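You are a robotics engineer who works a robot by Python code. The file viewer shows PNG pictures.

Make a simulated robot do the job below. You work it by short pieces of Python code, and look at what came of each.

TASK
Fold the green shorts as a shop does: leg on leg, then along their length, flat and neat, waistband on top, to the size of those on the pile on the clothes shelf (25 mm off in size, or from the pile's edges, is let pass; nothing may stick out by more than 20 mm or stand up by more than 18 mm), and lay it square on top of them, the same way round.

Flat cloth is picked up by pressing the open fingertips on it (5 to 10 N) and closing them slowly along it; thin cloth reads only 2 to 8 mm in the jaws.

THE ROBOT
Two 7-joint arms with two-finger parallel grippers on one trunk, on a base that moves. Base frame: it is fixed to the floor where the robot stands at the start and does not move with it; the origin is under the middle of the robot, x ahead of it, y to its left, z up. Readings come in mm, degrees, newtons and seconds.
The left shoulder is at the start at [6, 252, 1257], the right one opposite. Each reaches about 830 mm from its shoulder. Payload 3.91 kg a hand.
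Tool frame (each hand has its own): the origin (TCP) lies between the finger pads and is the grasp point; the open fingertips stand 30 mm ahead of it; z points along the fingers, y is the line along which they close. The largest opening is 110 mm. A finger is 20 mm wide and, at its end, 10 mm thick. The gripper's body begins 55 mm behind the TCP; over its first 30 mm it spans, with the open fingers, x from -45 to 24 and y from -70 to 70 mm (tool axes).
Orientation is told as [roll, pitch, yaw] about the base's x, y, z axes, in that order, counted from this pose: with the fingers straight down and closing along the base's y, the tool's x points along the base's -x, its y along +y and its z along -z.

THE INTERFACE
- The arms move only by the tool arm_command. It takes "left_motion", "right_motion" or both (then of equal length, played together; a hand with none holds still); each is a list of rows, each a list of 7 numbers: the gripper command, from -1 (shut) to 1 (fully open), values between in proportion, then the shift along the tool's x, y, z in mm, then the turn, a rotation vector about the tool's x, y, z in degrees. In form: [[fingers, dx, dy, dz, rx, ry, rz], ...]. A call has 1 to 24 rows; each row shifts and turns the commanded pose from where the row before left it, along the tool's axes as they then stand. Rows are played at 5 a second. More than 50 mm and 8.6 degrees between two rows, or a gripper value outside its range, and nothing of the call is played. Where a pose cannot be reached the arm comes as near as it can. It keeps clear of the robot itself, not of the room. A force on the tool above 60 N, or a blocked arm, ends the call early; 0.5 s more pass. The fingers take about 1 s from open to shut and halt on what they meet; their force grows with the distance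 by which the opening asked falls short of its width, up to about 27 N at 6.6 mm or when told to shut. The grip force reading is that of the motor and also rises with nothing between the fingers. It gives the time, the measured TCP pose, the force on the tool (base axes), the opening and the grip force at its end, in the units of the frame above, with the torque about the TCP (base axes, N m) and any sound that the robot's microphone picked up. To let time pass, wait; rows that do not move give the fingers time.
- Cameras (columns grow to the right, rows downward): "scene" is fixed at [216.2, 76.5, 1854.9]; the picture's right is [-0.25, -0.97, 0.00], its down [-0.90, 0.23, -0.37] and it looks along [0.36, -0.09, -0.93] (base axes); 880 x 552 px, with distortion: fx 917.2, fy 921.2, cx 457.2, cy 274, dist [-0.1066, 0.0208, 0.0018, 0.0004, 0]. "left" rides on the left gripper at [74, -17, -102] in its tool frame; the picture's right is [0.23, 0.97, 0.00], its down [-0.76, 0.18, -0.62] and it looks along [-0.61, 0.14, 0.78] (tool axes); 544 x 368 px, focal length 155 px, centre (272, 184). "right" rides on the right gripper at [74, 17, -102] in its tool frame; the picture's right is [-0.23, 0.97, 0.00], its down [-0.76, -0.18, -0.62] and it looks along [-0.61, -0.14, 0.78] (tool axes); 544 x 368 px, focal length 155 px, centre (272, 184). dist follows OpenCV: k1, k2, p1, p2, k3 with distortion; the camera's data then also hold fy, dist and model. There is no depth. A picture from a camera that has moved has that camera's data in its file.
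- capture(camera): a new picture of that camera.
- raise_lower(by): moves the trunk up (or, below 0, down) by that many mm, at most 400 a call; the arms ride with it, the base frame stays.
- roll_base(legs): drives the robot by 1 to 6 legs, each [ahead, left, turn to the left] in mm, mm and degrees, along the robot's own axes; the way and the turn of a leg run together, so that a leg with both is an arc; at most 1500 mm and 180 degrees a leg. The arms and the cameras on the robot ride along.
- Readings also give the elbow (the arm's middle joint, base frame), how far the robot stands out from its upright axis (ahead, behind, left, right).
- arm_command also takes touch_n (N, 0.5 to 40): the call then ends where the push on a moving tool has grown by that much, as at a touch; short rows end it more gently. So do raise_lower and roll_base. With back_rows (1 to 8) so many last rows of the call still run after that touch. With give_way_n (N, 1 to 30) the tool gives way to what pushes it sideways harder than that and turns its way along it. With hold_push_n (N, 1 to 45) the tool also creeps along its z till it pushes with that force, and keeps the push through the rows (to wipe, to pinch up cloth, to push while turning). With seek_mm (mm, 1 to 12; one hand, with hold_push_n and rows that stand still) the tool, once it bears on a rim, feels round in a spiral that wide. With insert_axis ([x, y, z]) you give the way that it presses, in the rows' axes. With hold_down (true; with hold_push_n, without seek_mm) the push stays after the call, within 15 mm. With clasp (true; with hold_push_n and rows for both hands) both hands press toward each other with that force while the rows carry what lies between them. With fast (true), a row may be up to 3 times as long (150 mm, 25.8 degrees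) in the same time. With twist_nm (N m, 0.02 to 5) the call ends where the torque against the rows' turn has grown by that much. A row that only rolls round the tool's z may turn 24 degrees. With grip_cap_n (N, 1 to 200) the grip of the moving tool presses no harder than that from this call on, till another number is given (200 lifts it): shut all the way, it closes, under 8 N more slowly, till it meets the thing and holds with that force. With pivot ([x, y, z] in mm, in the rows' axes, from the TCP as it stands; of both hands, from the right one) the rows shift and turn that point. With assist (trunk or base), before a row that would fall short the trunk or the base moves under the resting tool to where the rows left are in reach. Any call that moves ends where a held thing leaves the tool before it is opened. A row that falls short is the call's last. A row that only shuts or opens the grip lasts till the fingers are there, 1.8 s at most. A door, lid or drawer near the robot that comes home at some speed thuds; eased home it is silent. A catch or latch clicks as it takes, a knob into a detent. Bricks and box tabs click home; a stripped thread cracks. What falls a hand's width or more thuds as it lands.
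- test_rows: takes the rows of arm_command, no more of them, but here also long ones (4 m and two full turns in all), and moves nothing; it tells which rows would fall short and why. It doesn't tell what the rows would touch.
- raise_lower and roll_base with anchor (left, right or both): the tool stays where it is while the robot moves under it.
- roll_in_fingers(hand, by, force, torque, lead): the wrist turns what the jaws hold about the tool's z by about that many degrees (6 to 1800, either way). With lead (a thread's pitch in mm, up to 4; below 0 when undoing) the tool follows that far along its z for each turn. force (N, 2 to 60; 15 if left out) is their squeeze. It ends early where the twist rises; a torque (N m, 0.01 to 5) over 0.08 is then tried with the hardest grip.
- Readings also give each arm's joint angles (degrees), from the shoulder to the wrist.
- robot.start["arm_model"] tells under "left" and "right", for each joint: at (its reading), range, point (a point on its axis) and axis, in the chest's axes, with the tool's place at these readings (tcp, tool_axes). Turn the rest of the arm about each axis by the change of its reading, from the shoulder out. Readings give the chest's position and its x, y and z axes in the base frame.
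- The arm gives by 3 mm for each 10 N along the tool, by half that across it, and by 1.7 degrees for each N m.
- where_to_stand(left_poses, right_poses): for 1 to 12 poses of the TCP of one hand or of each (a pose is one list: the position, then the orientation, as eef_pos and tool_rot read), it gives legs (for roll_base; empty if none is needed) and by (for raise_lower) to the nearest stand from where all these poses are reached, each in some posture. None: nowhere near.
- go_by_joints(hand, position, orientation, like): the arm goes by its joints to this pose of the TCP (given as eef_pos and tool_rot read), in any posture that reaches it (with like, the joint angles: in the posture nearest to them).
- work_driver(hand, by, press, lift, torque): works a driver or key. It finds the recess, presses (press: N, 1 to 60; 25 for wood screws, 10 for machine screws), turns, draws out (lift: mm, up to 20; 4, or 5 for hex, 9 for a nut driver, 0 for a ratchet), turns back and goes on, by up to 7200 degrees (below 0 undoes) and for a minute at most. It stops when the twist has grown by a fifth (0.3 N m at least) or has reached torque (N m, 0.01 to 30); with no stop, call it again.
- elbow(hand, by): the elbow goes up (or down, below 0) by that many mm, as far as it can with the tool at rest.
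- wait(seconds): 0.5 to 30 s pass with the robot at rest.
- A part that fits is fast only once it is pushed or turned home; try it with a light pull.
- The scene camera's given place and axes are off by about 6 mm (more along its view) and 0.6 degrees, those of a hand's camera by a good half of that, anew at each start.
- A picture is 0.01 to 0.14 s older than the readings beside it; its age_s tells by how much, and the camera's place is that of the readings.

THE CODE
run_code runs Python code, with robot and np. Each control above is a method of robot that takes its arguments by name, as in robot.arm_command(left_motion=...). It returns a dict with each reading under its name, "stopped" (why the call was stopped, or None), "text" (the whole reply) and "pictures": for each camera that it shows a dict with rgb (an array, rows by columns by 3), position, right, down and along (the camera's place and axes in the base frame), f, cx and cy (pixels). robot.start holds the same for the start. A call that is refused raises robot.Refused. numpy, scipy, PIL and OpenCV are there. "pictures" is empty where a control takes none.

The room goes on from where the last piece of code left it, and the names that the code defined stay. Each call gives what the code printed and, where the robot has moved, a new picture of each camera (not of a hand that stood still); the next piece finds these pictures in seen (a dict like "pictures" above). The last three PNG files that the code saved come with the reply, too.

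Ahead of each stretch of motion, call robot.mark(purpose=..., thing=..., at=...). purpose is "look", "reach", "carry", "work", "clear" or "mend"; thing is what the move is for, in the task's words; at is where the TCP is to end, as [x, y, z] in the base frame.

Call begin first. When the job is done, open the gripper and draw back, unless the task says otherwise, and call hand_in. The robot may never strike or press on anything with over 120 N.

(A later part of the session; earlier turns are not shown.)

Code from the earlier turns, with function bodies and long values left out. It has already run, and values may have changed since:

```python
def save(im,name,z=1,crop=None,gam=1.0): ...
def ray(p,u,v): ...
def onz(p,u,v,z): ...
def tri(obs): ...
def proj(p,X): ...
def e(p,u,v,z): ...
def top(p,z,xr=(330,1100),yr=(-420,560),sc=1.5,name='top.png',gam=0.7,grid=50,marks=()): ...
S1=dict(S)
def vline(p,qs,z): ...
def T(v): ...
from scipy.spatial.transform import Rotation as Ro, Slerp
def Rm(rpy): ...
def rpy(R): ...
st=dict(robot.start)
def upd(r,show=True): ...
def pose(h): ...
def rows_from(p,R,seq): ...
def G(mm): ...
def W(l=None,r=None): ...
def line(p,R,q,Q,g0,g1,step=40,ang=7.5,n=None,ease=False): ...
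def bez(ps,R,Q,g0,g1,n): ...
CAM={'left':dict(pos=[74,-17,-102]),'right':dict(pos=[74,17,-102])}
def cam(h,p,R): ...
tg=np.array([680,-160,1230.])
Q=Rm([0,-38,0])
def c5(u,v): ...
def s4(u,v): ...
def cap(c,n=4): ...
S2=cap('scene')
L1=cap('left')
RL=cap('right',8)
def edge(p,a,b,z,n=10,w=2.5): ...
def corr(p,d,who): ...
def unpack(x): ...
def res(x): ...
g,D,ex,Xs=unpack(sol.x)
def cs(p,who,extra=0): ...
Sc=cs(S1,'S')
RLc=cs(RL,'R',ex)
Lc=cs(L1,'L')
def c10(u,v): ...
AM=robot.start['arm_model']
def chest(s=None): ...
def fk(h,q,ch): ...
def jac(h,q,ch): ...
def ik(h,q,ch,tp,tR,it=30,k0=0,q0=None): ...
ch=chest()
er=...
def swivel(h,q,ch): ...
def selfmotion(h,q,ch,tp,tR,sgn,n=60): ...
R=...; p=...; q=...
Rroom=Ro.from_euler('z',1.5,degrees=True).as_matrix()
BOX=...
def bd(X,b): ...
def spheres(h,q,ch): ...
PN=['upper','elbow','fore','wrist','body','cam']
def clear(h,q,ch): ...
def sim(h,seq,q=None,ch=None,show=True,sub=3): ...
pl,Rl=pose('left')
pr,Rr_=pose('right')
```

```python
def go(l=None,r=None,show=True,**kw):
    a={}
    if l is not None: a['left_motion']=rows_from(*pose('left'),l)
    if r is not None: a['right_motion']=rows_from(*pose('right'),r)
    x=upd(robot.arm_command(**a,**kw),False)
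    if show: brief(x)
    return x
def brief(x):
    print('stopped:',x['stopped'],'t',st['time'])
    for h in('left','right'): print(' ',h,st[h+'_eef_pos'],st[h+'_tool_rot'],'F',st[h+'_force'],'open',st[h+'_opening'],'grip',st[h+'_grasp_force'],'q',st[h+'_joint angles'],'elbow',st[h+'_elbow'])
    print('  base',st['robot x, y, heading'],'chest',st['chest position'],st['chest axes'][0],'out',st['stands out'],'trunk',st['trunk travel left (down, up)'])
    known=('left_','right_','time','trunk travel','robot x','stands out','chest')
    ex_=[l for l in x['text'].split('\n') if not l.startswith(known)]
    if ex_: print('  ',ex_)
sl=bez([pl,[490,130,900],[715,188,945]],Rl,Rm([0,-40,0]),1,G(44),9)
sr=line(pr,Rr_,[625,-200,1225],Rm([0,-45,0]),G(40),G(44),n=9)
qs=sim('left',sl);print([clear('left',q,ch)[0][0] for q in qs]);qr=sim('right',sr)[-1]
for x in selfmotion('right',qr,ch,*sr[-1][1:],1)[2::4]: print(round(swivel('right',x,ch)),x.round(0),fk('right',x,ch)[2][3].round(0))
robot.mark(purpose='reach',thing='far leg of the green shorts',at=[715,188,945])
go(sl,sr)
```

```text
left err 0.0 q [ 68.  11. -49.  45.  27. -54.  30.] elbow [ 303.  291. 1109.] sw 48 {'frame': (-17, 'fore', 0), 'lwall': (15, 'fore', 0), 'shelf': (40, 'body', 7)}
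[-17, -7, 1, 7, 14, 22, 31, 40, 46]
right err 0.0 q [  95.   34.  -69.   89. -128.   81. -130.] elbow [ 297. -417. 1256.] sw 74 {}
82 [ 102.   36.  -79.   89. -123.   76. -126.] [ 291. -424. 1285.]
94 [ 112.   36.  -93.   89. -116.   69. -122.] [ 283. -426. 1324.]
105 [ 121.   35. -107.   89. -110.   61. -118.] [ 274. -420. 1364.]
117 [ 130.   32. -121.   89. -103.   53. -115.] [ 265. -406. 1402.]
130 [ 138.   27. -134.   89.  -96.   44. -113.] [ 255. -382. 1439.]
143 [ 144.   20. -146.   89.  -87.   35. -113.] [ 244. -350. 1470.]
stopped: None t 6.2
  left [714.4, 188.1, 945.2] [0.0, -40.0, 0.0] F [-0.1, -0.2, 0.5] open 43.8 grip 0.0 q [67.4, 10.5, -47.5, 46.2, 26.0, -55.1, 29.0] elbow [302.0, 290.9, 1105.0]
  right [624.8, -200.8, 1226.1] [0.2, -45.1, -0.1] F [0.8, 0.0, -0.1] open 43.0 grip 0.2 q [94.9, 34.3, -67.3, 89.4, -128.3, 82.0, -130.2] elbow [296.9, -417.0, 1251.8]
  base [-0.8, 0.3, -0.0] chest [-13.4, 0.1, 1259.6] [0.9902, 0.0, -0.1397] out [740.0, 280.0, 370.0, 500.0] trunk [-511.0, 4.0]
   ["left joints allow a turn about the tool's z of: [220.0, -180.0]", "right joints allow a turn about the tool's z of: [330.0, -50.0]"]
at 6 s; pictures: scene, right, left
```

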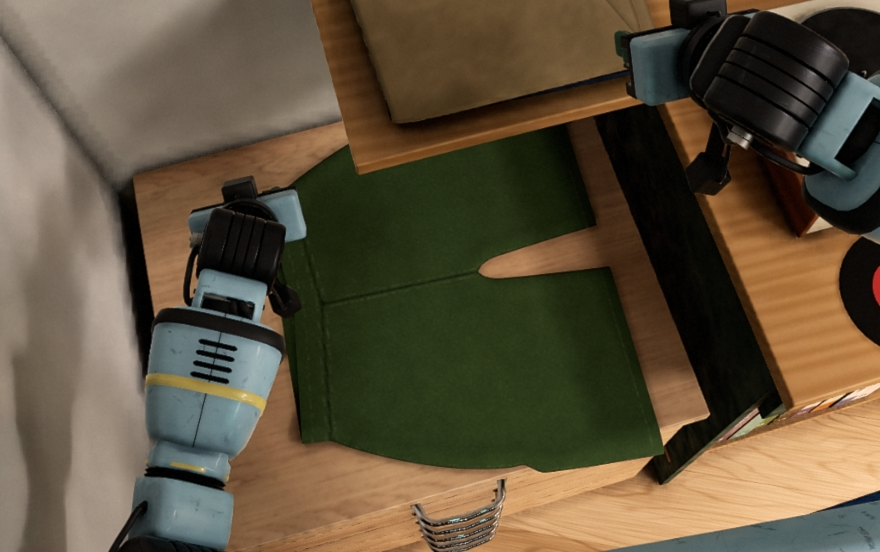

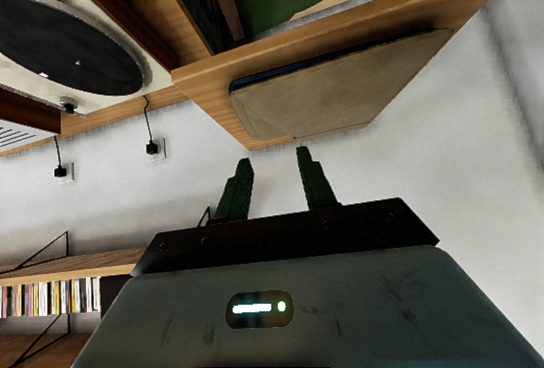

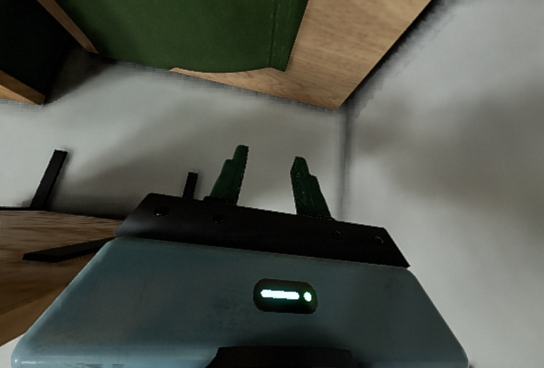

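```python
L2=cap('left');R2=cap('right')
top(cs(L2,'L'),621,xr=(750,1080),yr=(-400,420),sc=2,name='a.png')
ch=chest();q=np.array(st['left_joint angles']);p,R=fk('left',q,ch)[:2]
for sg in(1,-1):
  for x in selfmotion('left',q,ch,p,R,sg)[2::4]: print(round(swivel('left',x,ch)),x.round(0),fk('left',x,ch)[2][3].round(0),clear('left',x,ch)[:2])
print(robot.test_rows(right_motion=rows_from(*pose('right'),[(0,[971,-250,649],Rm([0,-45,0]))]))['text'])
print(robot.test_rows(right_motion=rows_from(*pose('right'),[(0,[880,-250,649],Rm([0,-45,0]))]))['text'])
```

```text
58 [ 71.  13. -59.  46.  33. -53.  34.] [ 307.  302. 1120.] [(46, 'frame', 'elbow'), (46, 'shelf', 'body')]
72 [ 76.  15. -74.  46.  43. -49.  40.] [ 314.  312. 1142.] [(36, 'frame', 'elbow'), (46, 'shelf', 'body')]
87 [ 82.  16. -89.  46.  53. -45.  45.] [ 321.  316. 1165.] [(33, 'frame', 'elbow'), (44, 'lwall', 'elbow')]
101 [  87.   16. -104.   46.   62.  -40.   50.] [ 328.  313. 1189.] [(35, 'frame', 'elbow'), (45, 'lwall', 'elbow')]
116 [  93.   14. -118.   46.   73.  -34.   54.] [ 333.  305. 1212.] [(44, 'frame', 'elbow'), (46, 'shelf', 'body')]
130 [  97.   10. -133.   46.   84.  -29.   56.] [ 337.  291. 1231.] [(46, 'shelf', 'body'), (58, 'frame', 'elbow')]
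144 [ 101.    7. -146.   46.   97.  -23.   56.] [ 340.  273. 1247.] [(46, 'shelf', 'body'), (76, 'frame', 'elbow')]
35 [ 65.   7. -37.  46.  19. -57.  24.] [ 297.  277. 1093.] [(46, 'shelf', 'body'), (71, 'frame', 'elbow')]
20 [ 62.   2. -22.  46.   8. -58.  17.] [ 291.  254. 1082.] [(46, 'shelf', 'body'), (89, 'pile', 'body')]
4 [ 60.  -3.  -8.  46.  -2. -59.   9.] [ 287.  229. 1077.] [(46, 'shelf', 'body'), (89, 'pile', 'body')]
-11 [ 60.  -9.   7.  46. -12. -58.   2.] [ 284.  202. 1078.] [(46, 'shelf', 'body'), (89, 'pile', 'body')]
-27 [ 62. -15.  21.  46. -22. -56.  -5.] [ 284.  178. 1086.] [(46, 'shelf', 'body'), (89, 'pile', 'body')]
-42 [ 64. -20.  36.  46. -32. -53. -12.] [ 286.  156. 1100.] [(46, 'shelf', 'body'), (89, 'pile', 'body')]
right hand would fall short: row 1 (row 1: the arm is stretched; short by 396.0 mm and 0.0 degrees; no clear posture reaches the last pose from here; it does with the base 200.0 mm ahead and 0.0 to the left and the trunk moved by -300.0; with assist the robot looks for a place from which the rows are in reach)
right hand would fall short: row 1 (row 1: the arm is stretched; short by 312.0 mm and 0.0 degrees; the last pose is in reach with the trunk moved by -350.0 mm; with assist the robot looks for a place from which the rows are in reach)
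at 6 s; pictures: scene, a.png
```

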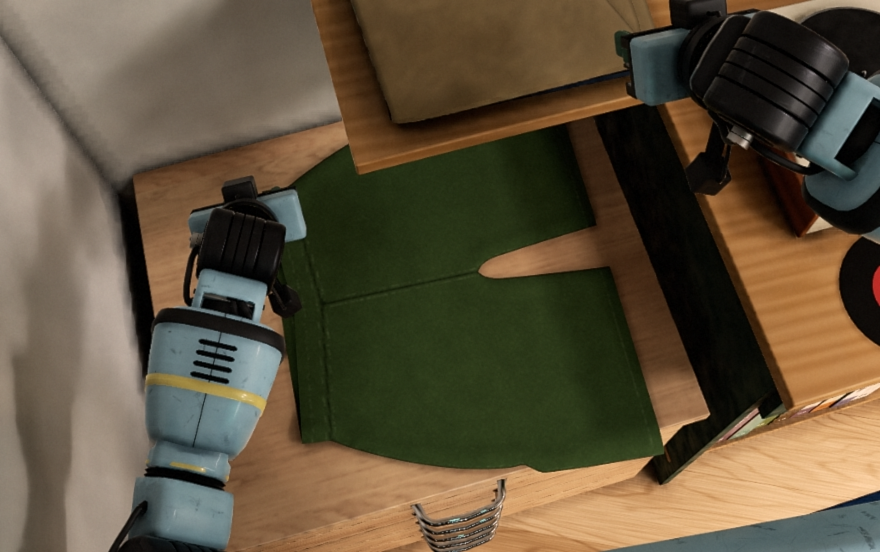

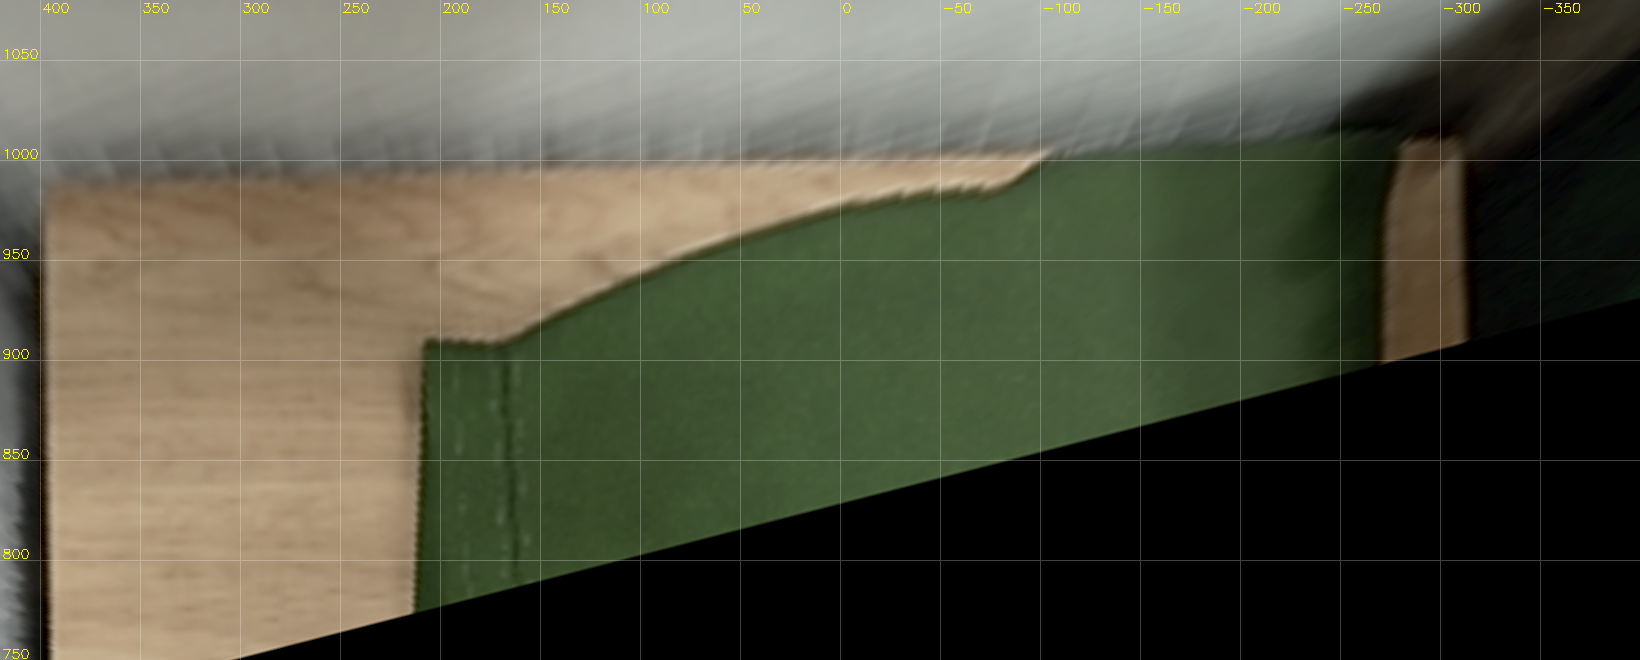

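```python
import re
for x in range(780,980,15):
    t=robot.test_rows(right_motion=rows_from(*pose('right'),[(0,[x,-252,649],Rm([0,-45,0]))]))['text']
    m=re.search(r'degrees; (.*); with assist',t);print(x,m.group(1) if m else t)
```

```text
780 the last pose is in reach with the trunk moved by -300.0 mm
795 the last pose is in reach with the trunk moved by -300.0 mm
810 the last pose is in reach with the trunk moved by -350.0 mm
825 the last pose is in reach with the trunk moved by -350.0 mm
840 the last pose is in reach with the trunk moved by -400.0 mm
855 the last pose is in reach with the trunk moved by -400.0 mm
870 the last pose is in reach with the trunk moved by -450.0 mm
885 the last pose is in reach with the trunk moved by -400.0 mm
900 the last pose is in reach with the trunk moved by -400.0 mm
915 the last pose is in reach with the trunk moved by -450.0 mm
930 the last pose is in reach with the trunk moved by -500.0 mm
945 no clear posture reaches the last pose from here; it does with the base 200.0 mm ahead and 0.0 to the left and the trunk moved by -300.0
960 no clear posture reaches the last pose from here; it does with the base 200.0 mm ahead and 0.0 to the left and the trunk moved by -300.0
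975 no clear posture reaches the last pose from here; it does with the base 200.0 mm ahead and 0.0 to the left and the trunk moved by -300.0
at 6 s; pictures: scene
```

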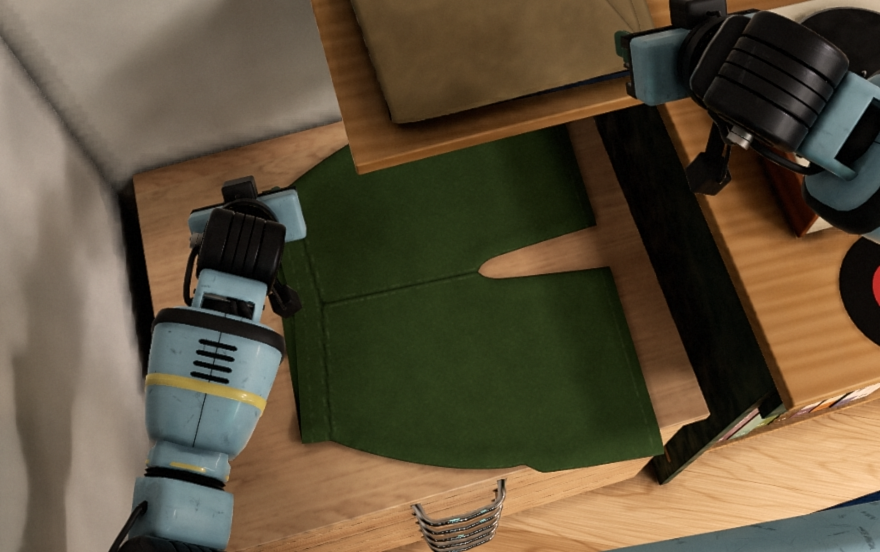

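```python
robot.mark(purpose='reach',thing='far leg of the green shorts',at=[715,188,725])
brief(upd(robot.elbow(hand='left',by=-15),False))
brief(upd(robot.elbow(hand='right',by=165),False))
print(swivel('left',st['left_joint angles'],chest()),swivel('right',st['right_joint angles'],chest()))
ch0=chest()
if swivel('left',st['left_joint angles'],chest())<40:
    brief(upd(robot.raise_lower(by=-220),False))
    for h in('left','right'): print(h,swivel(h,st[h+'_joint angles'],chest()),clear(h,st[h+'_joint angles'],chest())[:3],fk(h,st[h+'_joint angles'],chest())[2][1])
```

```text
stopped: None t 7.0
  left [714.8, 187.3, 944.6] [-0.1, -39.9, 0.0] F [0.4, 0.0, 0.3] open 43.8 grip 0.0 q [65.4, 8.0, -39.9, 45.2, 21.1, -55.9, 25.1] elbow [298.1, 278.8, 1098.8]
  right [625.1, -201.4, 1225.4] [0.2, -45.0, -0.2] F [0.7, 0.1, -0.2] open 43.0 grip 0.0 q [94.6, 34.2, -67.4, 89.2, -128.3, 81.8, -130.2] elbow [295.8, -416.1, 1252.9]
  base [-0.8, 0.3, -0.0] chest [-14.2, -0.2, 1260.2] [0.9908, 0.0, -0.1356] out [740.0, 280.0, 360.0, 490.0] trunk [-511.0, 4.0]
stopped: None t 9.2
  left [715.0, 187.7, 944.8] [0.0, -40.0, 0.0] F [0.0, 0.0, 0.4] open 43.8 grip 0.0 q [64.9, 7.5, -37.8, 45.6, 19.5, -56.4, 24.3] elbow [298.1, 277.0, 1096.0]
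  right [624.8, -201.4, 1225.4] [0.3, -45.0, -0.4] F [0.9, 0.2, -0.1] open 43.0 grip 0.1 q [132.2, 31.1, -123.8, 89.4, -101.3, 51.0, -114.6] elbow [261.9, -402.1, 1411.1]
  base [-0.8, 0.3, -0.0] chest [-13.6, -0.2, 1259.9] [0.9904, 0.0, -0.1379] out [740.0, 280.0, 360.0, 480.0] trunk [-511.0, 4.0]
36.310488025414244 119.84073910386574
stopped: None t 12.4
  left [715.5, 188.1, 726.9] [-0.2, -39.8, 0.0] F [0.1, -0.2, 0.5] open 43.8 grip 0.1 q [72.7, 6.4, -20.4, 76.8, 6.0, -73.5, 18.9] elbow [311.0, 279.1, 787.9]
  right [625.6, -200.8, 1007.3] [0.3, -45.0, -0.2] F [0.7, 0.3, 0.3] open 43.0 grip 0.0 q [135.8, 44.1, -85.4, 107.6, -118.5, 79.5, -114.8] elbow [336.0, -462.1, 1085.1]
  base [-0.8, 0.3, -0.0] chest [65.3, 0.1, 1041.1] [0.828, 0.0, -0.5608] out [740.0, 320.0, 350.0, 530.0] trunk [-291.0, 224.0]
left 18.209366529453803 [(69, 'frame', 'elbow'), (82, 'lwall', 'elbow'), (111, 'table', 'fore')] [  81.86    252.1    1029.8588]
right 88.5415322645093 [(73, 'shelf', 'body'), (81, 'pile', 'body'), (204, 'player', 'fore')] [  81.86   -251.9    1029.9092]
at 12 s; pictures: scene, right, left
```

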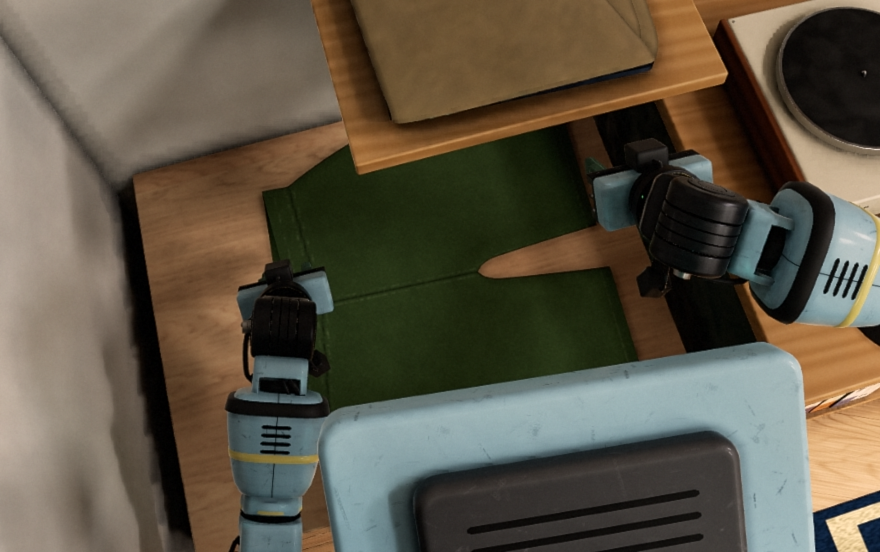

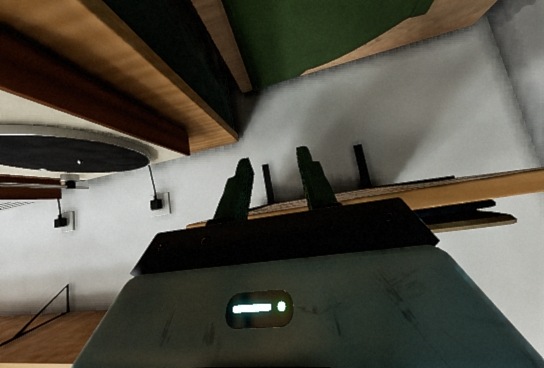

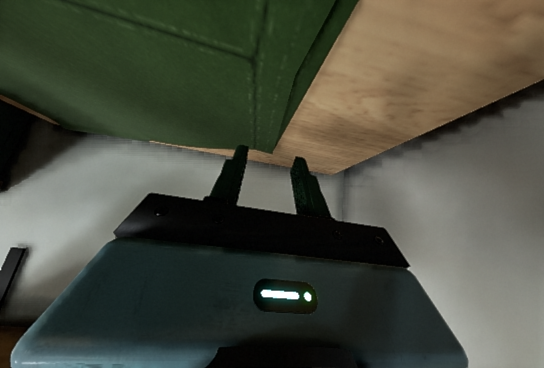

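```python
R3=cap('right');L3=cap('left');S3=cap('scene');ch1=chest()
save(R3['rgb'],'a.png',6,crop=(280,140,544,260),gam=0.6)
top(cs(L3,'L'),621,xr=(600,1050),yr=(-100,420),sc=2.5,name='b.png')
def chl(a,b,t): return a[0]+(b[0]-a[0])*t,Slerp([0,1],Ro.from_matrix([a[1],b[1]]))(t).as_matrix()
for h,q in(('left',[64.9,7.5,-37.8,45.6,19.5,-56.4,24.3]),('right',[132.2,31.1,-123.8,89.4,-101.3,51.0,-114.6])):
    p,R=fk(h,q,ch0)[:2]
    for t in np.linspace(0,1,30): q,er=ik(h,q,chl(ch0,ch1,t),p-[0,0,218*t],R)
    print(h,q.round(0),st[h+'_joint angles'])
# head's front edge in chest axes from two views
def inch(ch,p,u,v):
    o,d=ray(p,u,v);return ch[1].T@(o-ch[0]),ch[1].T@d
chS=chest(robot.start)
o1,d1=inch(chS,Sc,750,529);o2,d2=inch(ch1,Sc,560,372)
A_=np.array([[d1[0],-d2[0]],[d1[2],-d2[2]]]);t=np.linalg.solve(A_,(o2-o1)[[0,2]]);H=o2+t[1]*d2;print('head edge',H,ch1[0]+ch1[1]@H)
for uv in((320,420),(803,365),(418,490),(738,445)): print(uv,onz(Sc,*uv,(ch1[0]+ch1[1]@H)[2]))
```

```text
left [ 77.  15. -34.  77.  14. -72.  29.] [72.7, 6.4, -20.4, 76.8, 6.0, -73.5, 18.9]
right [ 160.   41. -117.  108. -108.   62. -106.] [135.8, 44.1, -85.4, 107.6, -118.5, 79.5, -114.8]
head edge [207.19574052 -46.17210134 280.0480365 ] [ 393.90901202  -46.07210134 1156.78902015]
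(320, 420) [ 403.39210606  144.44673846 1156.78902015]
(803, 365) [ 349.80497946 -236.17978492 1156.78902015]
(418, 490) [ 332.76977579   83.49717686 1156.78902015]
(738, 445) [ 303.32415702 -162.41981522 1156.78902015]
at 12 s; pictures: a.png, b.png
```

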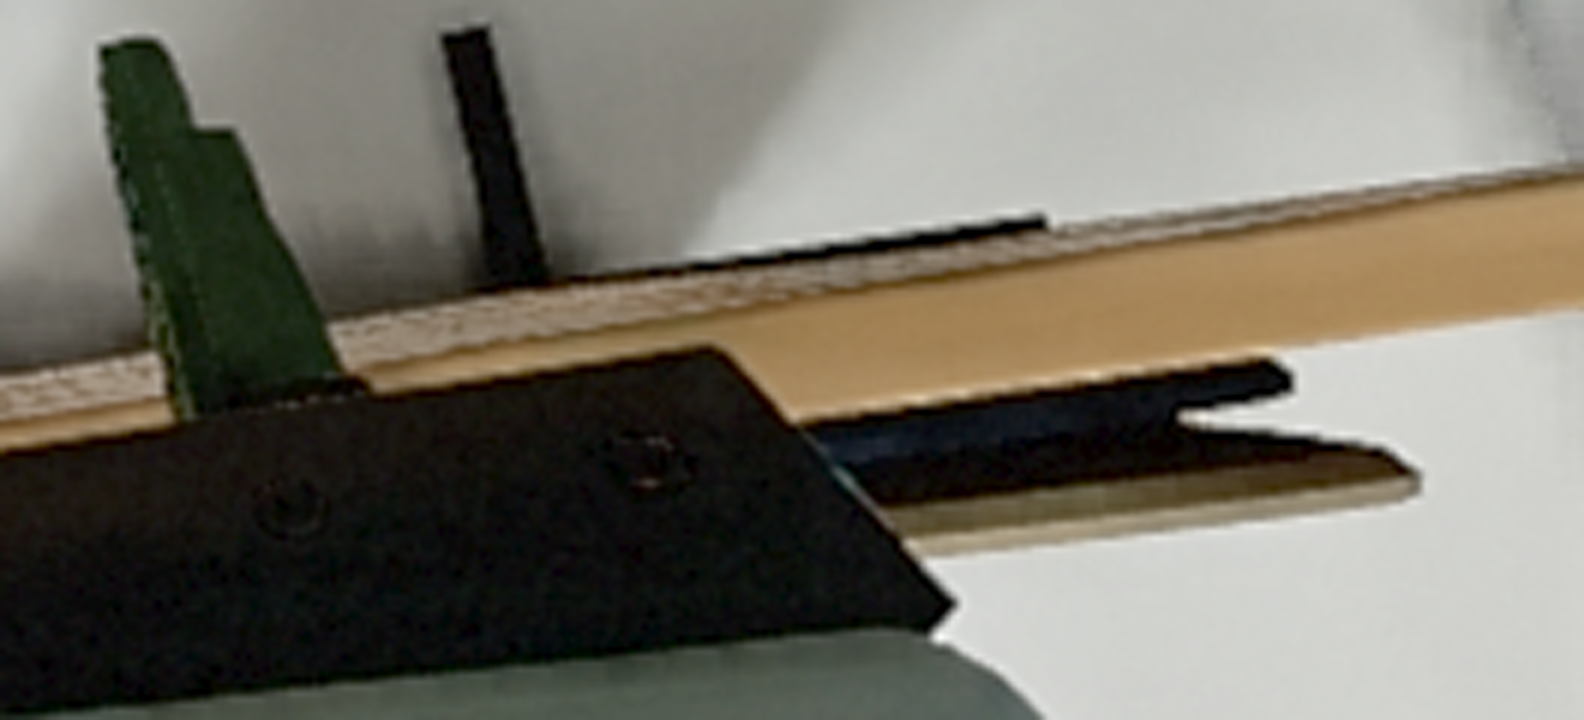

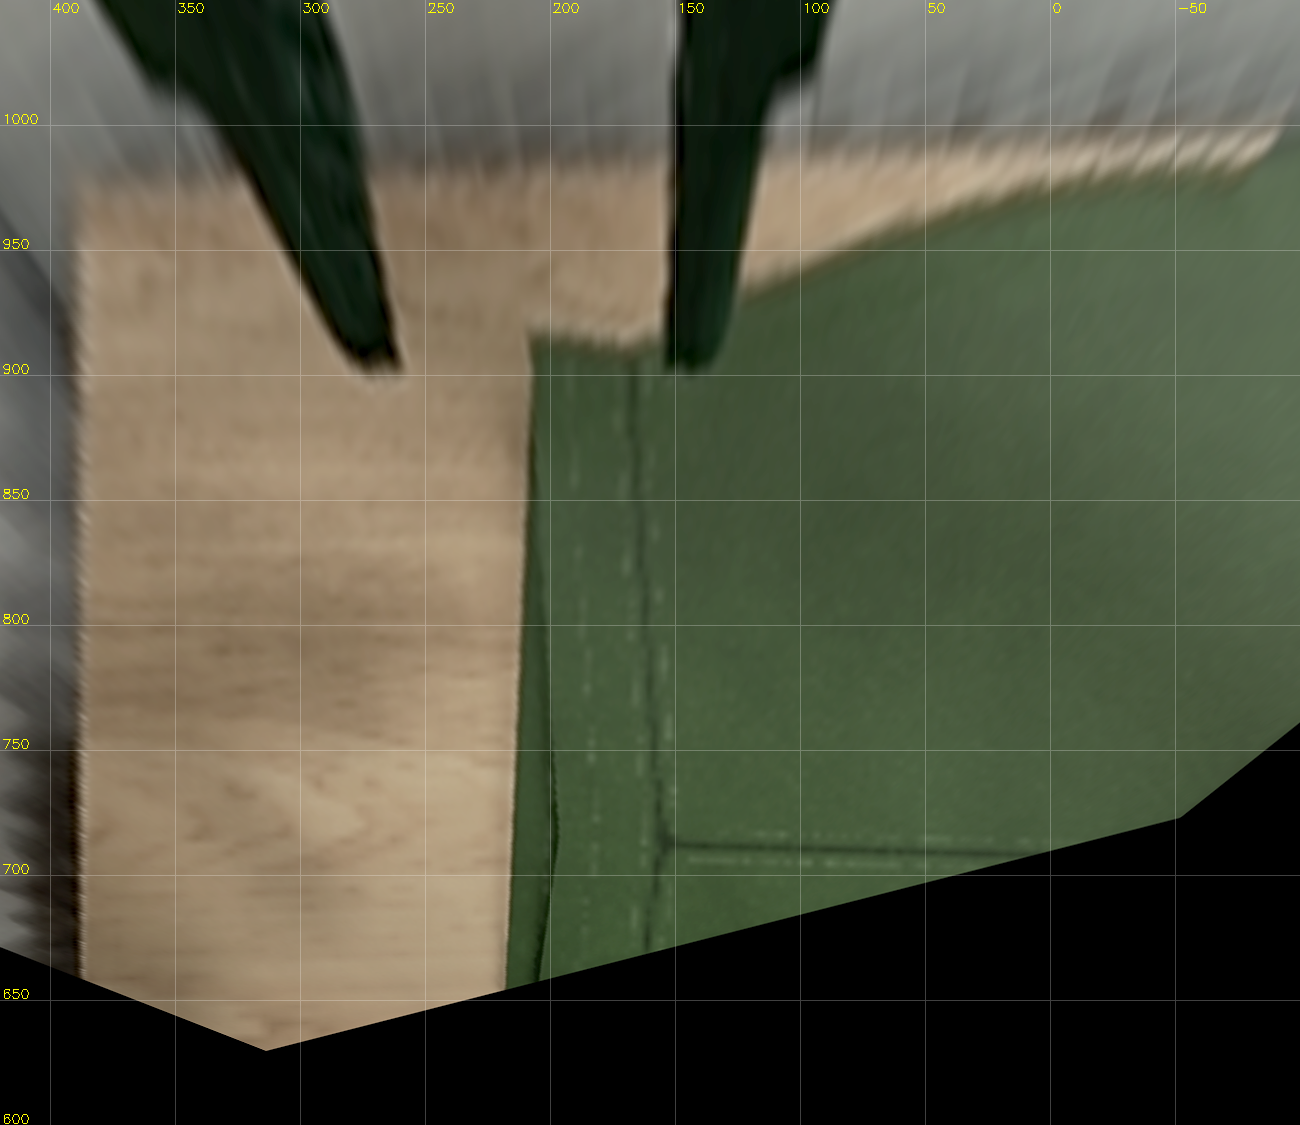

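```python
R3c=cs(R3,'R')
def onx(p,u,v,x):
    o,d=ray(p,u,v);return o+d*(x-o[0])/d[0]
for n,q,x in(('pile top',(1400,497),694),('pile top',(930,555),694),('blue',(1280,385),692),('shelf top',(1400,338),679),('shelf bot',(1400,205),679)):
    print(n,onx(R3c,280+q[0]/6-.4,140+q[1]/6-.4,x).round(1))
def chest_at(dz,bx=0,by=0,hd=0):
    d=[0,100,220,350,400,500];x=np.interp(-dz,d,[-14,27,65,105,120,152]);a=np.interp(-dz,d,[7.9,22,34.1,44,47,52])
    Rz=Ro.from_euler('z',hd,degrees=True).as_matrix()
    return Rz@np.array([x,0,1260+dz])+[bx,by,0],Rz@Ro.from_euler('y',a,degrees=True).as_matrix()
pl,Rl=pose('left');pr,Rr_=pose('right')
sr=bez([pr,[630,-240,810],[800,-262,795]],Rr_,Rm([0,-48,0]),G(44),G(50),8)
sl=line(pl,Rl,[775,165,727],Rm([0,-30,0]),G(44),G(50),n=8)
ql=sim('left',sl)[-1];qr=sim('right',sr)[-1]
for x in selfmotion('right',qr,ch1,*sr[-1][1:],1)[2::4]: print(round(swivel('right',x,ch1)),x.round(0),fk('right',x,ch1)[2][3].round(0))
def simch(h,q,a,b,dp=np.zeros(3)):
    p,R=fk(h,q,a)[:2]
    for t in np.linspace(0,1,20): q,er=ik(h,q,chl(a,b,t),p+dp*t,R)
    print(h,'after trunk',q.round(0),'er %.1f sw %.0f'%(er,swivel(h,q,b)),fk(h,q,b)[2][3].round(0),clear(h,q,b)[:2]);return q
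qr=selfmotion('right',qr,ch1,*sr[-1][1:],1)[-4];print(qr)
c2=chest_at(-380);c3=chest_at(-380,75,20)
ql=simch('left',ql,ch1,c2);qr=simch('right',qr,ch1,c2)
print(clear('left',ql,c3)[:2],clear('right',qr,c3)[:2])
for h,q,tp,pt in(('left',ql,[884,178,652],-30),('right',qr,[965,-232,648],-48)):
    sim(h,line(*fk(h,q,c3)[:2],tp,Rm([0,pt,0]),0,0,n=6),q,c3)
```

```text
pile top [ 694.    17.3 1084.3]
pile top [ 694.   -51.9 1084.4]
blue [ 692.     4.  1063.5]
shelf top [ 679.     7.9 1056.4]
shelf bot [ 679.    13.5 1036.5]
left err 0.0 q [ 92.  -1. -20.  41.   9. -69.  15.] elbow [379. 234. 879.] sw 17 {}
right err 0.0 q [ 115.   29.  -94.   59. -127.   41. -131.] elbow [ 383. -388.  982.] sw 94 {'cab': (43, 'body', 7), 'shelf': (49, 'wrist', 7), 'player': (61, 'fore', 6)}
104 [ 121.   28. -106.   59. -122.   37. -126.] [ 388. -384. 1004.]
118 [ 127.   26. -121.   59. -116.   30. -120.] [ 393. -373. 1033.]
132 [ 133.   22. -135.   59. -109.   24. -114.] [ 398. -355. 1059.]
[ 133.23835504   21.65385315 -135.49600556   58.87349486 -108.64679863
   23.68275951 -113.97189754]
left after trunk [106.   1. -18.  70.  10. -99.  17.] er 0.0 sw 16 [432. 248. 727.] [(38, 'table', 'elbow'), (106, 'frame', 'upper')]
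right after trunk [ 165.   31. -131.   78. -101.   38. -121.] er 0.0 sw 124 [ 395. -405.  995.] [(43, 'cab', 'body'), (49, 'shelf', 'wrist')]
[(38, 'table', 'elbow'), (84, 'frame', 'upper')] [(12, 'shelf', 'fore'), (39, 'br1', 'body')]
left err 0.0 q [106.  -1. -19.  55.   9. -84.  16.] elbow [505. 257. 724.] sw 16 {'table': (34, 'elbow', 2)}
right err 0.0 q [ 137.   14. -124.   36.  -88.   28. -145.] elbow [ 532. -291.  856.] sw 123 {'table': (23, 'cam', 5), 'shelf': (25, 'fore', 0), 'cab': (25, 'fore', 5), 'br1': (47, 'body', 0), 'player': (49, 'elbow', 2), 'pile': (63, 'fore', 0)}
at 12 s; pictures: none, as the robot has not moved
```

```python
BOX['shelf']=([678,-349,1030],[1017,53,1056])
def status():
    for h in('left','right'): print(h,'sw %.0f'%swivel(h,st[h+'_joint angles'],chest()),clear(h,st[h+'_joint angles'],chest())[:3])
sr=bez([pr,[630,-240,790],[800,-256,772]],Rr_,Rm([0,-48,0]),G(44),G(50),8)
sl=line(pl,Rl,[775,162,727],Rm([0,-30,0]),G(44),G(50),n=8)
sim('right',sr)
robot.mark(purpose='reach',thing='far leg of the green shorts',at=[800,-256,772])
go(sl,sr,show=False)
upd(robot.elbow(hand='right',by=70),False);status()
x=upd(robot.raise_lower(by=-90,anchor='both'),False);brief(x);status()
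```

```text
right err 0.0 q [ 114.   28.  -95.   57. -129.   39. -129.] elbow [ 385. -379.  971.] sw 95 {'cab': (36, 'body', 7), 'player': (59, 'fore', 6), 'shelf': (67, 'body', 0)}
left sw 17 [(115, 'shelf', 'wrist'), (119, 'frame', 'elbow'), (126, 'lwall', 'elbow')]
right sw 130 [(35, 'cab', 'body'), (71, 'shelf', 'fore'), (90, 'player', 'fore')]
stopped: None t 18.0
  left [774.4, 161.8, 726.6] [0.1, -30.5, 0.3] F [0.1, 0.1, 0.3] open 49.7 grip 0.1 q [97.0, 0.2, -19.4, 59.1, 8.8, -85.4, 16.8] elbow [398.1, 242.8, 788.9]
  right [799.5, -257.3, 772.3] [-0.3, -48.0, 0.1] F [0.6, 0.2, 0.1] open 49.3 grip 0.1 q [146.3, 26.7, -132.0, 70.0, -109.8, 31.3, -114.2] elbow [400.1, -382.1, 1014.0]
  base [-0.8, 0.3, -0.0] chest [85.3, 0.1, 953.6] [0.7779, 0.0, -0.6284] out [830.0, 320.0, 310.0, 460.0] trunk [-201.0, 314.0]
left sw 17 [(100, 'table', 'elbow'), (111, 'frame', 'elbow'), (114, 'shelf', 'wrist')]
right sw 127 [(35, 'cab', 'body'), (73, 'player', 'fore'), (76, 'shelf', 'fore')]
at 18 s; pictures: scene, right, left
```

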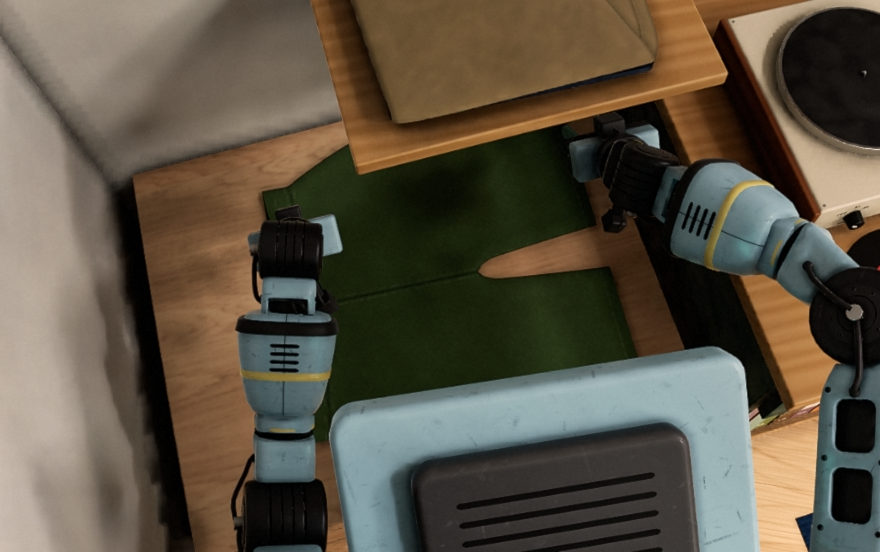

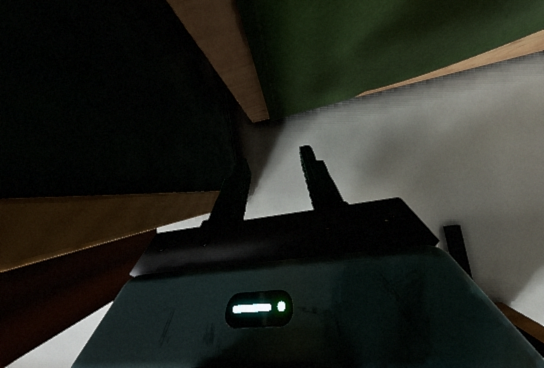

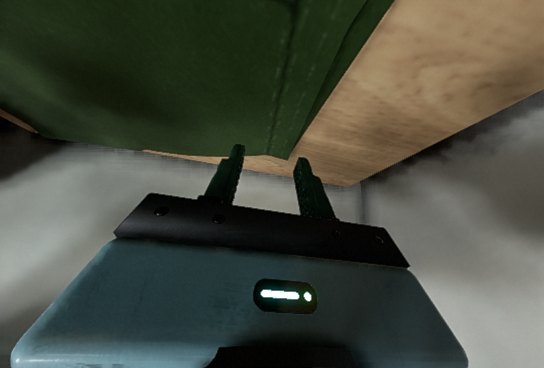

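```python
for x in (870,880,890,900):
    t=robot.test_rows(right_motion=rows_from(*pose('right'),line(*pose('right'),[x,-252,648],Rm([0,-48,0]),0,0,n=4)))['text'];print(x,t)
print(robot.where_to_stand(left_poses=[[884,178,652,0,-30,0]],right_poses=[[965,-232,648,0,-48,0]])['text'])
R4=cap('right');L4=cap('left')
top(cs(R4,'R'),621,xr=(800,1050),yr=(-380,0),sc=3,name='a.png',gam=0.5,grid=25)
top(cs(L4,'L'),621,xr=(700,1050),yr=(-100,300),sc=3,name='b.png',gam=0.6,grid=25)
```

```text
870 right hand would fall short: row 4 (row 4: the arm is stretched; short by 10.0 mm and 0.0 degrees; the last pose is in reach with the trunk moved by -150.0 mm; with assist the robot looks for a place from which the rows are in reach)
880 right hand would fall short: row 4 (row 4: the arm is stretched; short by 23.0 mm and 0.0 degrees; the last pose is in reach with the trunk moved by -150.0 mm; with assist the robot looks for a place from which the rows are in reach)
890 right hand would fall short: row 4 (row 4: the arm is stretched; short by 34.0 mm and 0.0 degrees; the last pose is in reach with the trunk moved by -50.0 mm; with assist the robot looks for a place from which the rows are in reach)
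900 right hand would fall short: row 3, 4 (row 3: the arm is stretched; short by 5.0 mm and 0.0 degrees; the last pose is in reach with the trunk moved by -100.0 mm; with assist the robot looks for a place from which the rows are in reach)
legs: [[75.0, 0.0, 0.0]]
by: -200.0
at 18 s; pictures: scene, a.png, b.png
```

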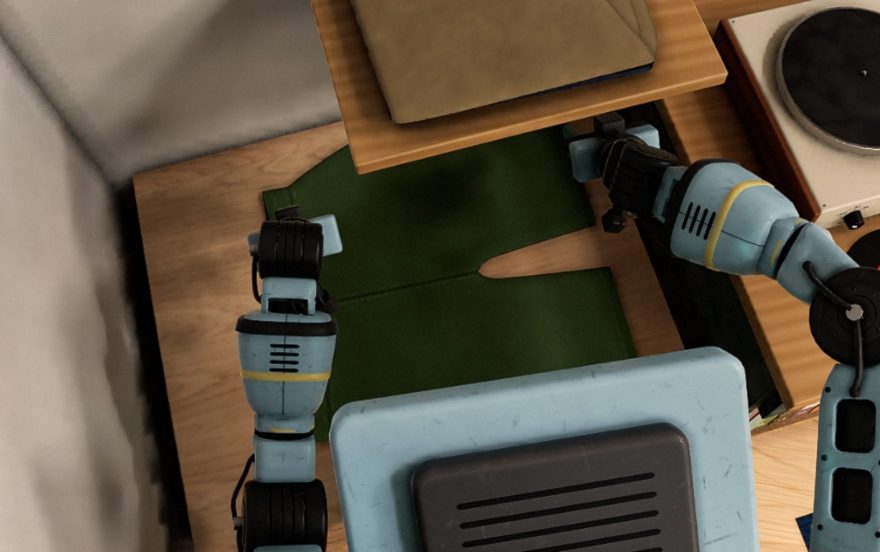

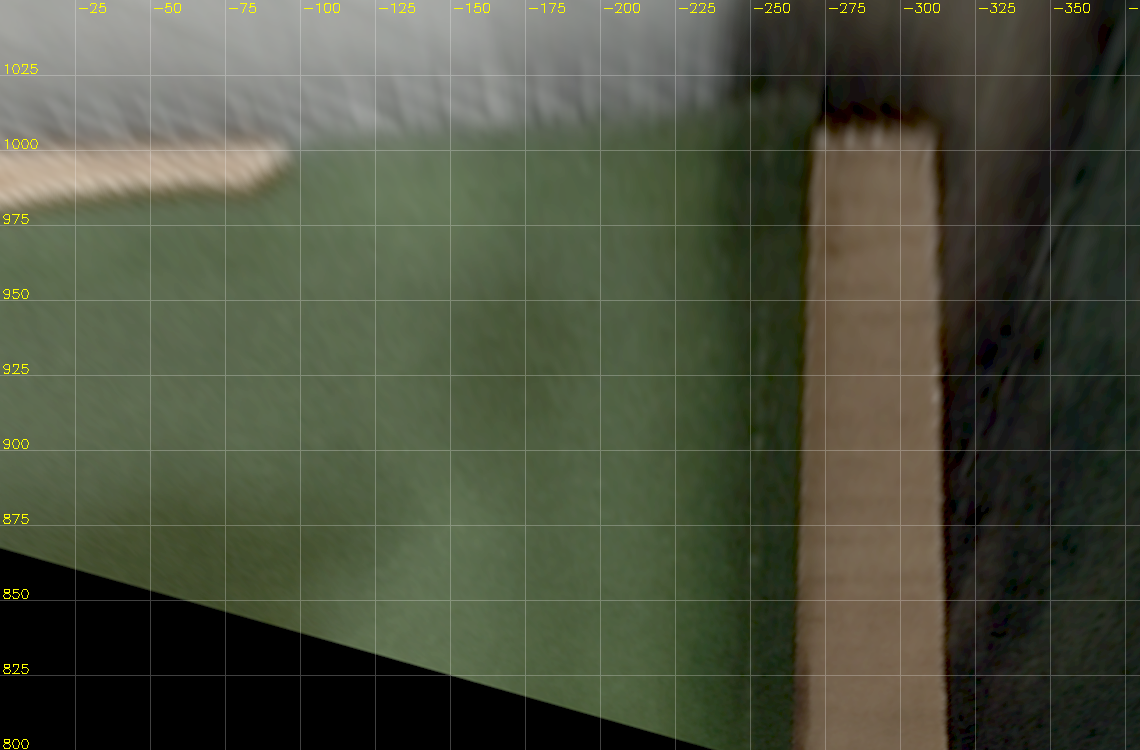

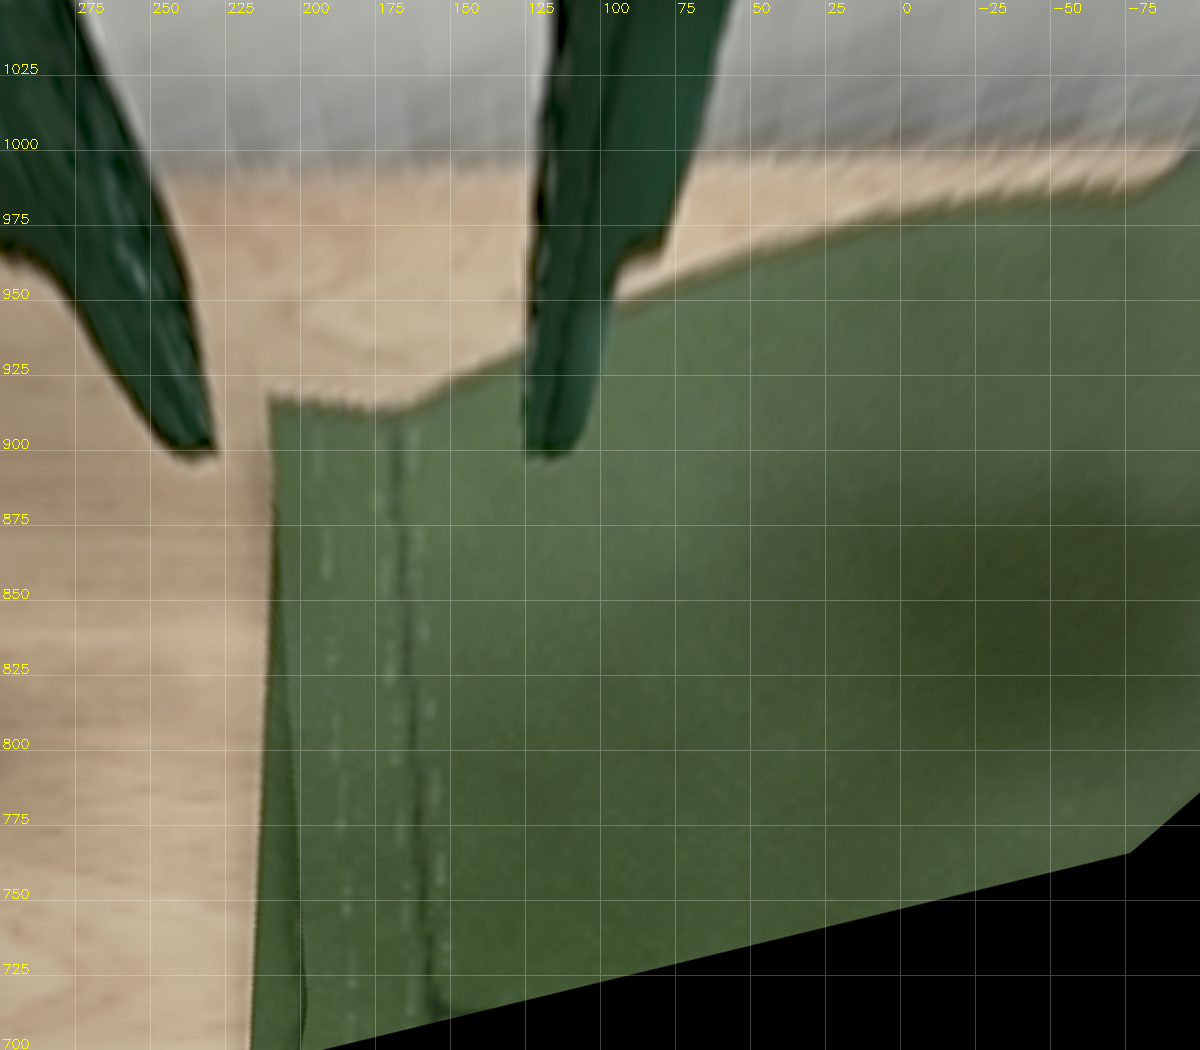

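```python
def chest_at(dz,bx=0,by=0,hd=0):
    d=[0,100,219,306,400,500];x=np.interp(-dz,d,[-14,30,65,85,108,135]);a=np.interp(-dz,d,[7.9,24,34.1,38.9,43.5,48])
    Rz=Ro.from_euler('z',hd,degrees=True).as_matrix()
    return Rz@np.array([x,0,1260+dz])+[bx,by,0],Rz@Ro.from_euler('y',a,degrees=True).as_matrix()
ch2=chest()
for dz,by,hd,lp in((-360,0,8,-42),(-380,0,6,-38),(-400,10,5,-35),(-440,25,2,-30)):
    print('--',dz,by,hd)
    c2=chest_at(dz);c3=chest_at(dz,76,by,hd)
    for h,tp,pt in(('left',[882,178,651],lp),('right',[965,-232,648],-48)):
        q=simch(h,st[h+'_joint angles'],ch2,c2,dp=np.array([0,0,0.]));print('  rolled',fk(h,q,c3)[0].round(0),clear(h,q,c3)[:2])
        sim(h,line(*fk(h,q,c3)[:2],tp,Rm([0,pt,0]),0,0,n=6),q,c3)
```

```text
-- -360 0 8
left after trunk [102.   0. -19.  65.   9. -94.  17.] er 0.0 sw 16 [417. 245. 748.] [(59, 'table', 'elbow'), (109, 'frame', 'upper')]
  rolled [820. 269. 727.] [(59, 'lwall', 'elbow'), (59, 'table', 'elbow')]
left err 0.0 q [102.  -8. -24.  44.   6. -63.  16.] elbow [457. 248. 750.] sw 17 {'table': (39, 'cam', 5), 'lwall': (67, 'elbow', 0)}
right after trunk [ 155.   29. -131.   75. -105.   36. -118.] er 0.0 sw 125 [ 397. -395.  990.] [(35, 'cab', 'body'), (62, 'player', 'fore')]
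  rolled [ 903. -144.  772.] [(18, 'shelf', 'fore'), (43, 'pile', 'fore')]
right err 0.0 q [ 135.   26. -130.   47.  -99.   25. -128.] elbow [ 548. -312.  888.] sw 127 {'table': (23, 'cam', 5), 'cab': (23, 'fore', 5), 'shelf': (33, 'fore', 0), 'br1': (55, 'body', 0), 'player': (56, 'elbow', 3), 'pile': (59, 'fore', 0)}
-- -380 0 6
left after trunk [104.   0. -18.  67.  10. -97.  17.] er 0.0 sw 16 [425. 245. 735.] [(46, 'table', 'elbow'), (108, 'frame', 'upper')]
  rolled [829. 242. 727.] [(46, 'table', 'elbow'), (72, 'lwall', 'elbow')]
left err 0.0 q [104.  -6. -22.  49.   7. -71.  16.] elbow [473. 250. 732.] sw 17 {'table': (39, 'elbow', 2)}
right after trunk [ 158.   30. -130.   76. -104.   38. -120.] er 0.0 sw 124 [ 396. -398.  979.] [(35, 'cab', 'body'), (57, 'player', 'fore')]
  rolled [ 898. -172.  772.] [(25, 'shelf', 'fore'), (43, 'br1', 'body')]
right err 0.0 q [ 138.   23. -129.   47.  -97.   27. -131.] elbow [ 544. -316.  876.] sw 126 {'cab': (20, 'fore', 5), 'table': (23, 'cam', 5), 'shelf': (40, 'fore', 0), 'player': (46, 'elbow', 2), 'br1': (47, 'body', 0), 'pile': (65, 'fore', 0)}
-- -400 10 5
left after trunk [107.   0. -18.  68.  10. -99.  17.] er 0.0 sw 16 [433. 245. 723.] [(34, 'table', 'elbow'), (108, 'frame', 'upper')]
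  rolled [833. 239. 727.] [(34, 'table', 'elbow'), (69, 'lwall', 'elbow')]
left err 0.0 q [107.  -6. -21.  50.   8. -77.  16.] elbow [486. 254. 722.] sw 16 {'table': (29, 'elbow', 1)}
right after trunk [ 161.   31. -129.   77. -102.   39. -122.] er 0.0 sw 123 [ 395. -402.  968.] [(35, 'cab', 'body'), (53, 'player', 'fore')]
  rolled [ 895. -177.  772.] [(32, 'shelf', 'fore'), (44, 'br1', 'body')]
right err 0.0 q [ 141.   24. -128.   49.  -96.   28. -133.] elbow [ 542. -317.  868.] sw 125 {'cab': (16, 'fore', 5), 'table': (23, 'cam', 5), 'player': (44, 'elbow', 2), 'shelf': (46, 'fore', 0), 'br1': (48, 'body', 0)}
-- -440 25 2
left after trunk [ 112.    0.  -17.   70.   10. -105.   17.] er 0.0 sw 16 [450. 244. 700.] [(11, 'table', 'elbow'), (109, 'frame', 'upper')]
  rolled [844. 214. 727.] [(11, 'table', 'elbow'), (73, 'frame', 'upper')]
left err 0.0 q [111.  -4. -19.  55.   9. -90.  16.] elbow [515. 260. 695.] sw 16 {'table': (5, 'elbow', 2)}
right after trunk [ 167.   32. -127.   79.  -98.   43. -125.] er 0.0 sw 121 [ 393. -408.  945.] [(35, 'cab', 'body'), (45, 'player', 'fore')]
  rolled [ 884. -204.  772.] [(47, 'br1', 'body'), (47, 'player', 'elbow')]
right err 0.0 q [ 146.   23. -125.   49.  -93.   32. -138.] elbow [ 536. -317.  846.] sw 122 {'cab': (0, 'elbow', 5), 'table': (23, 'cam', 5), 'player': (38, 'elbow', 1), 'br1': (53, 'body', 0), 'shelf': (59, 'fore', 0)}
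at 18 s; pictures: none, as the robot has not moved
```

```python
robot.mark(purpose='reach',thing='far leg of the green shorts',at=[893,-185,772])
x=upd(robot.raise_lower(by=-70,anchor='both'),False);status()
x=upd(robot.roll_base(legs=[[76,2,5]]),False);brief(x);status()
L5=cap('left');R5=cap('right')
top(cs(R5,'R'),621,xr=(850,1050),yr=(-380,0),sc=3,name='a.png',gam=0.5,grid=25)
top(cs(L5,'L'),621,xr=(750,1050),yr=(0,400),sc=3,name='b.png',gam=0.6,grid=25)
```

```text
left sw 16 [(42, 'table', 'elbow'), (108, 'frame', 'upper'), (114, 'lwall', 'elbow')]
right sw 123 [(36, 'cab', 'body'), (55, 'player', 'fore'), (82, 'shelf', 'wrist')]
stopped: None t 21.2
  left [833.5, 232.8, 725.0] [0.1, -30.4, 5.2] F [-0.1, 0.0, 0.4] open 49.7 grip 0.1 q [104.3, 0.4, -18.1, 67.9, 9.4, -97.4, 16.9] elbow [480.0, 286.1, 731.0]
  right [894.6, -182.3, 770.3] [-0.3, -47.9, 5.1] F [1.0, 0.0, 0.0] open 49.3 grip 0.1 q [159.0, 30.5, -129.7, 77.2, -104.5, 37.9, -119.0] elbow [507.1, -359.9, 978.9]
  base [71.2, 5.2, 4.9] chest [182.4, 13.8, 879.6] [0.728, 0.063, -0.6827] out [830.0, 320.0, 310.0, 480.0] trunk [-132.0, 382.0]
left sw 16 [(42, 'table', 'elbow'), (75, 'lwall', 'elbow'), (81, 'frame', 'upper')]
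right sw 123 [(27, 'shelf', 'fore'), (43, 'br1', 'body'), (53, 'pile', 'fore')]
at 21 s; pictures: scene, right, left, a.png, b.png
```

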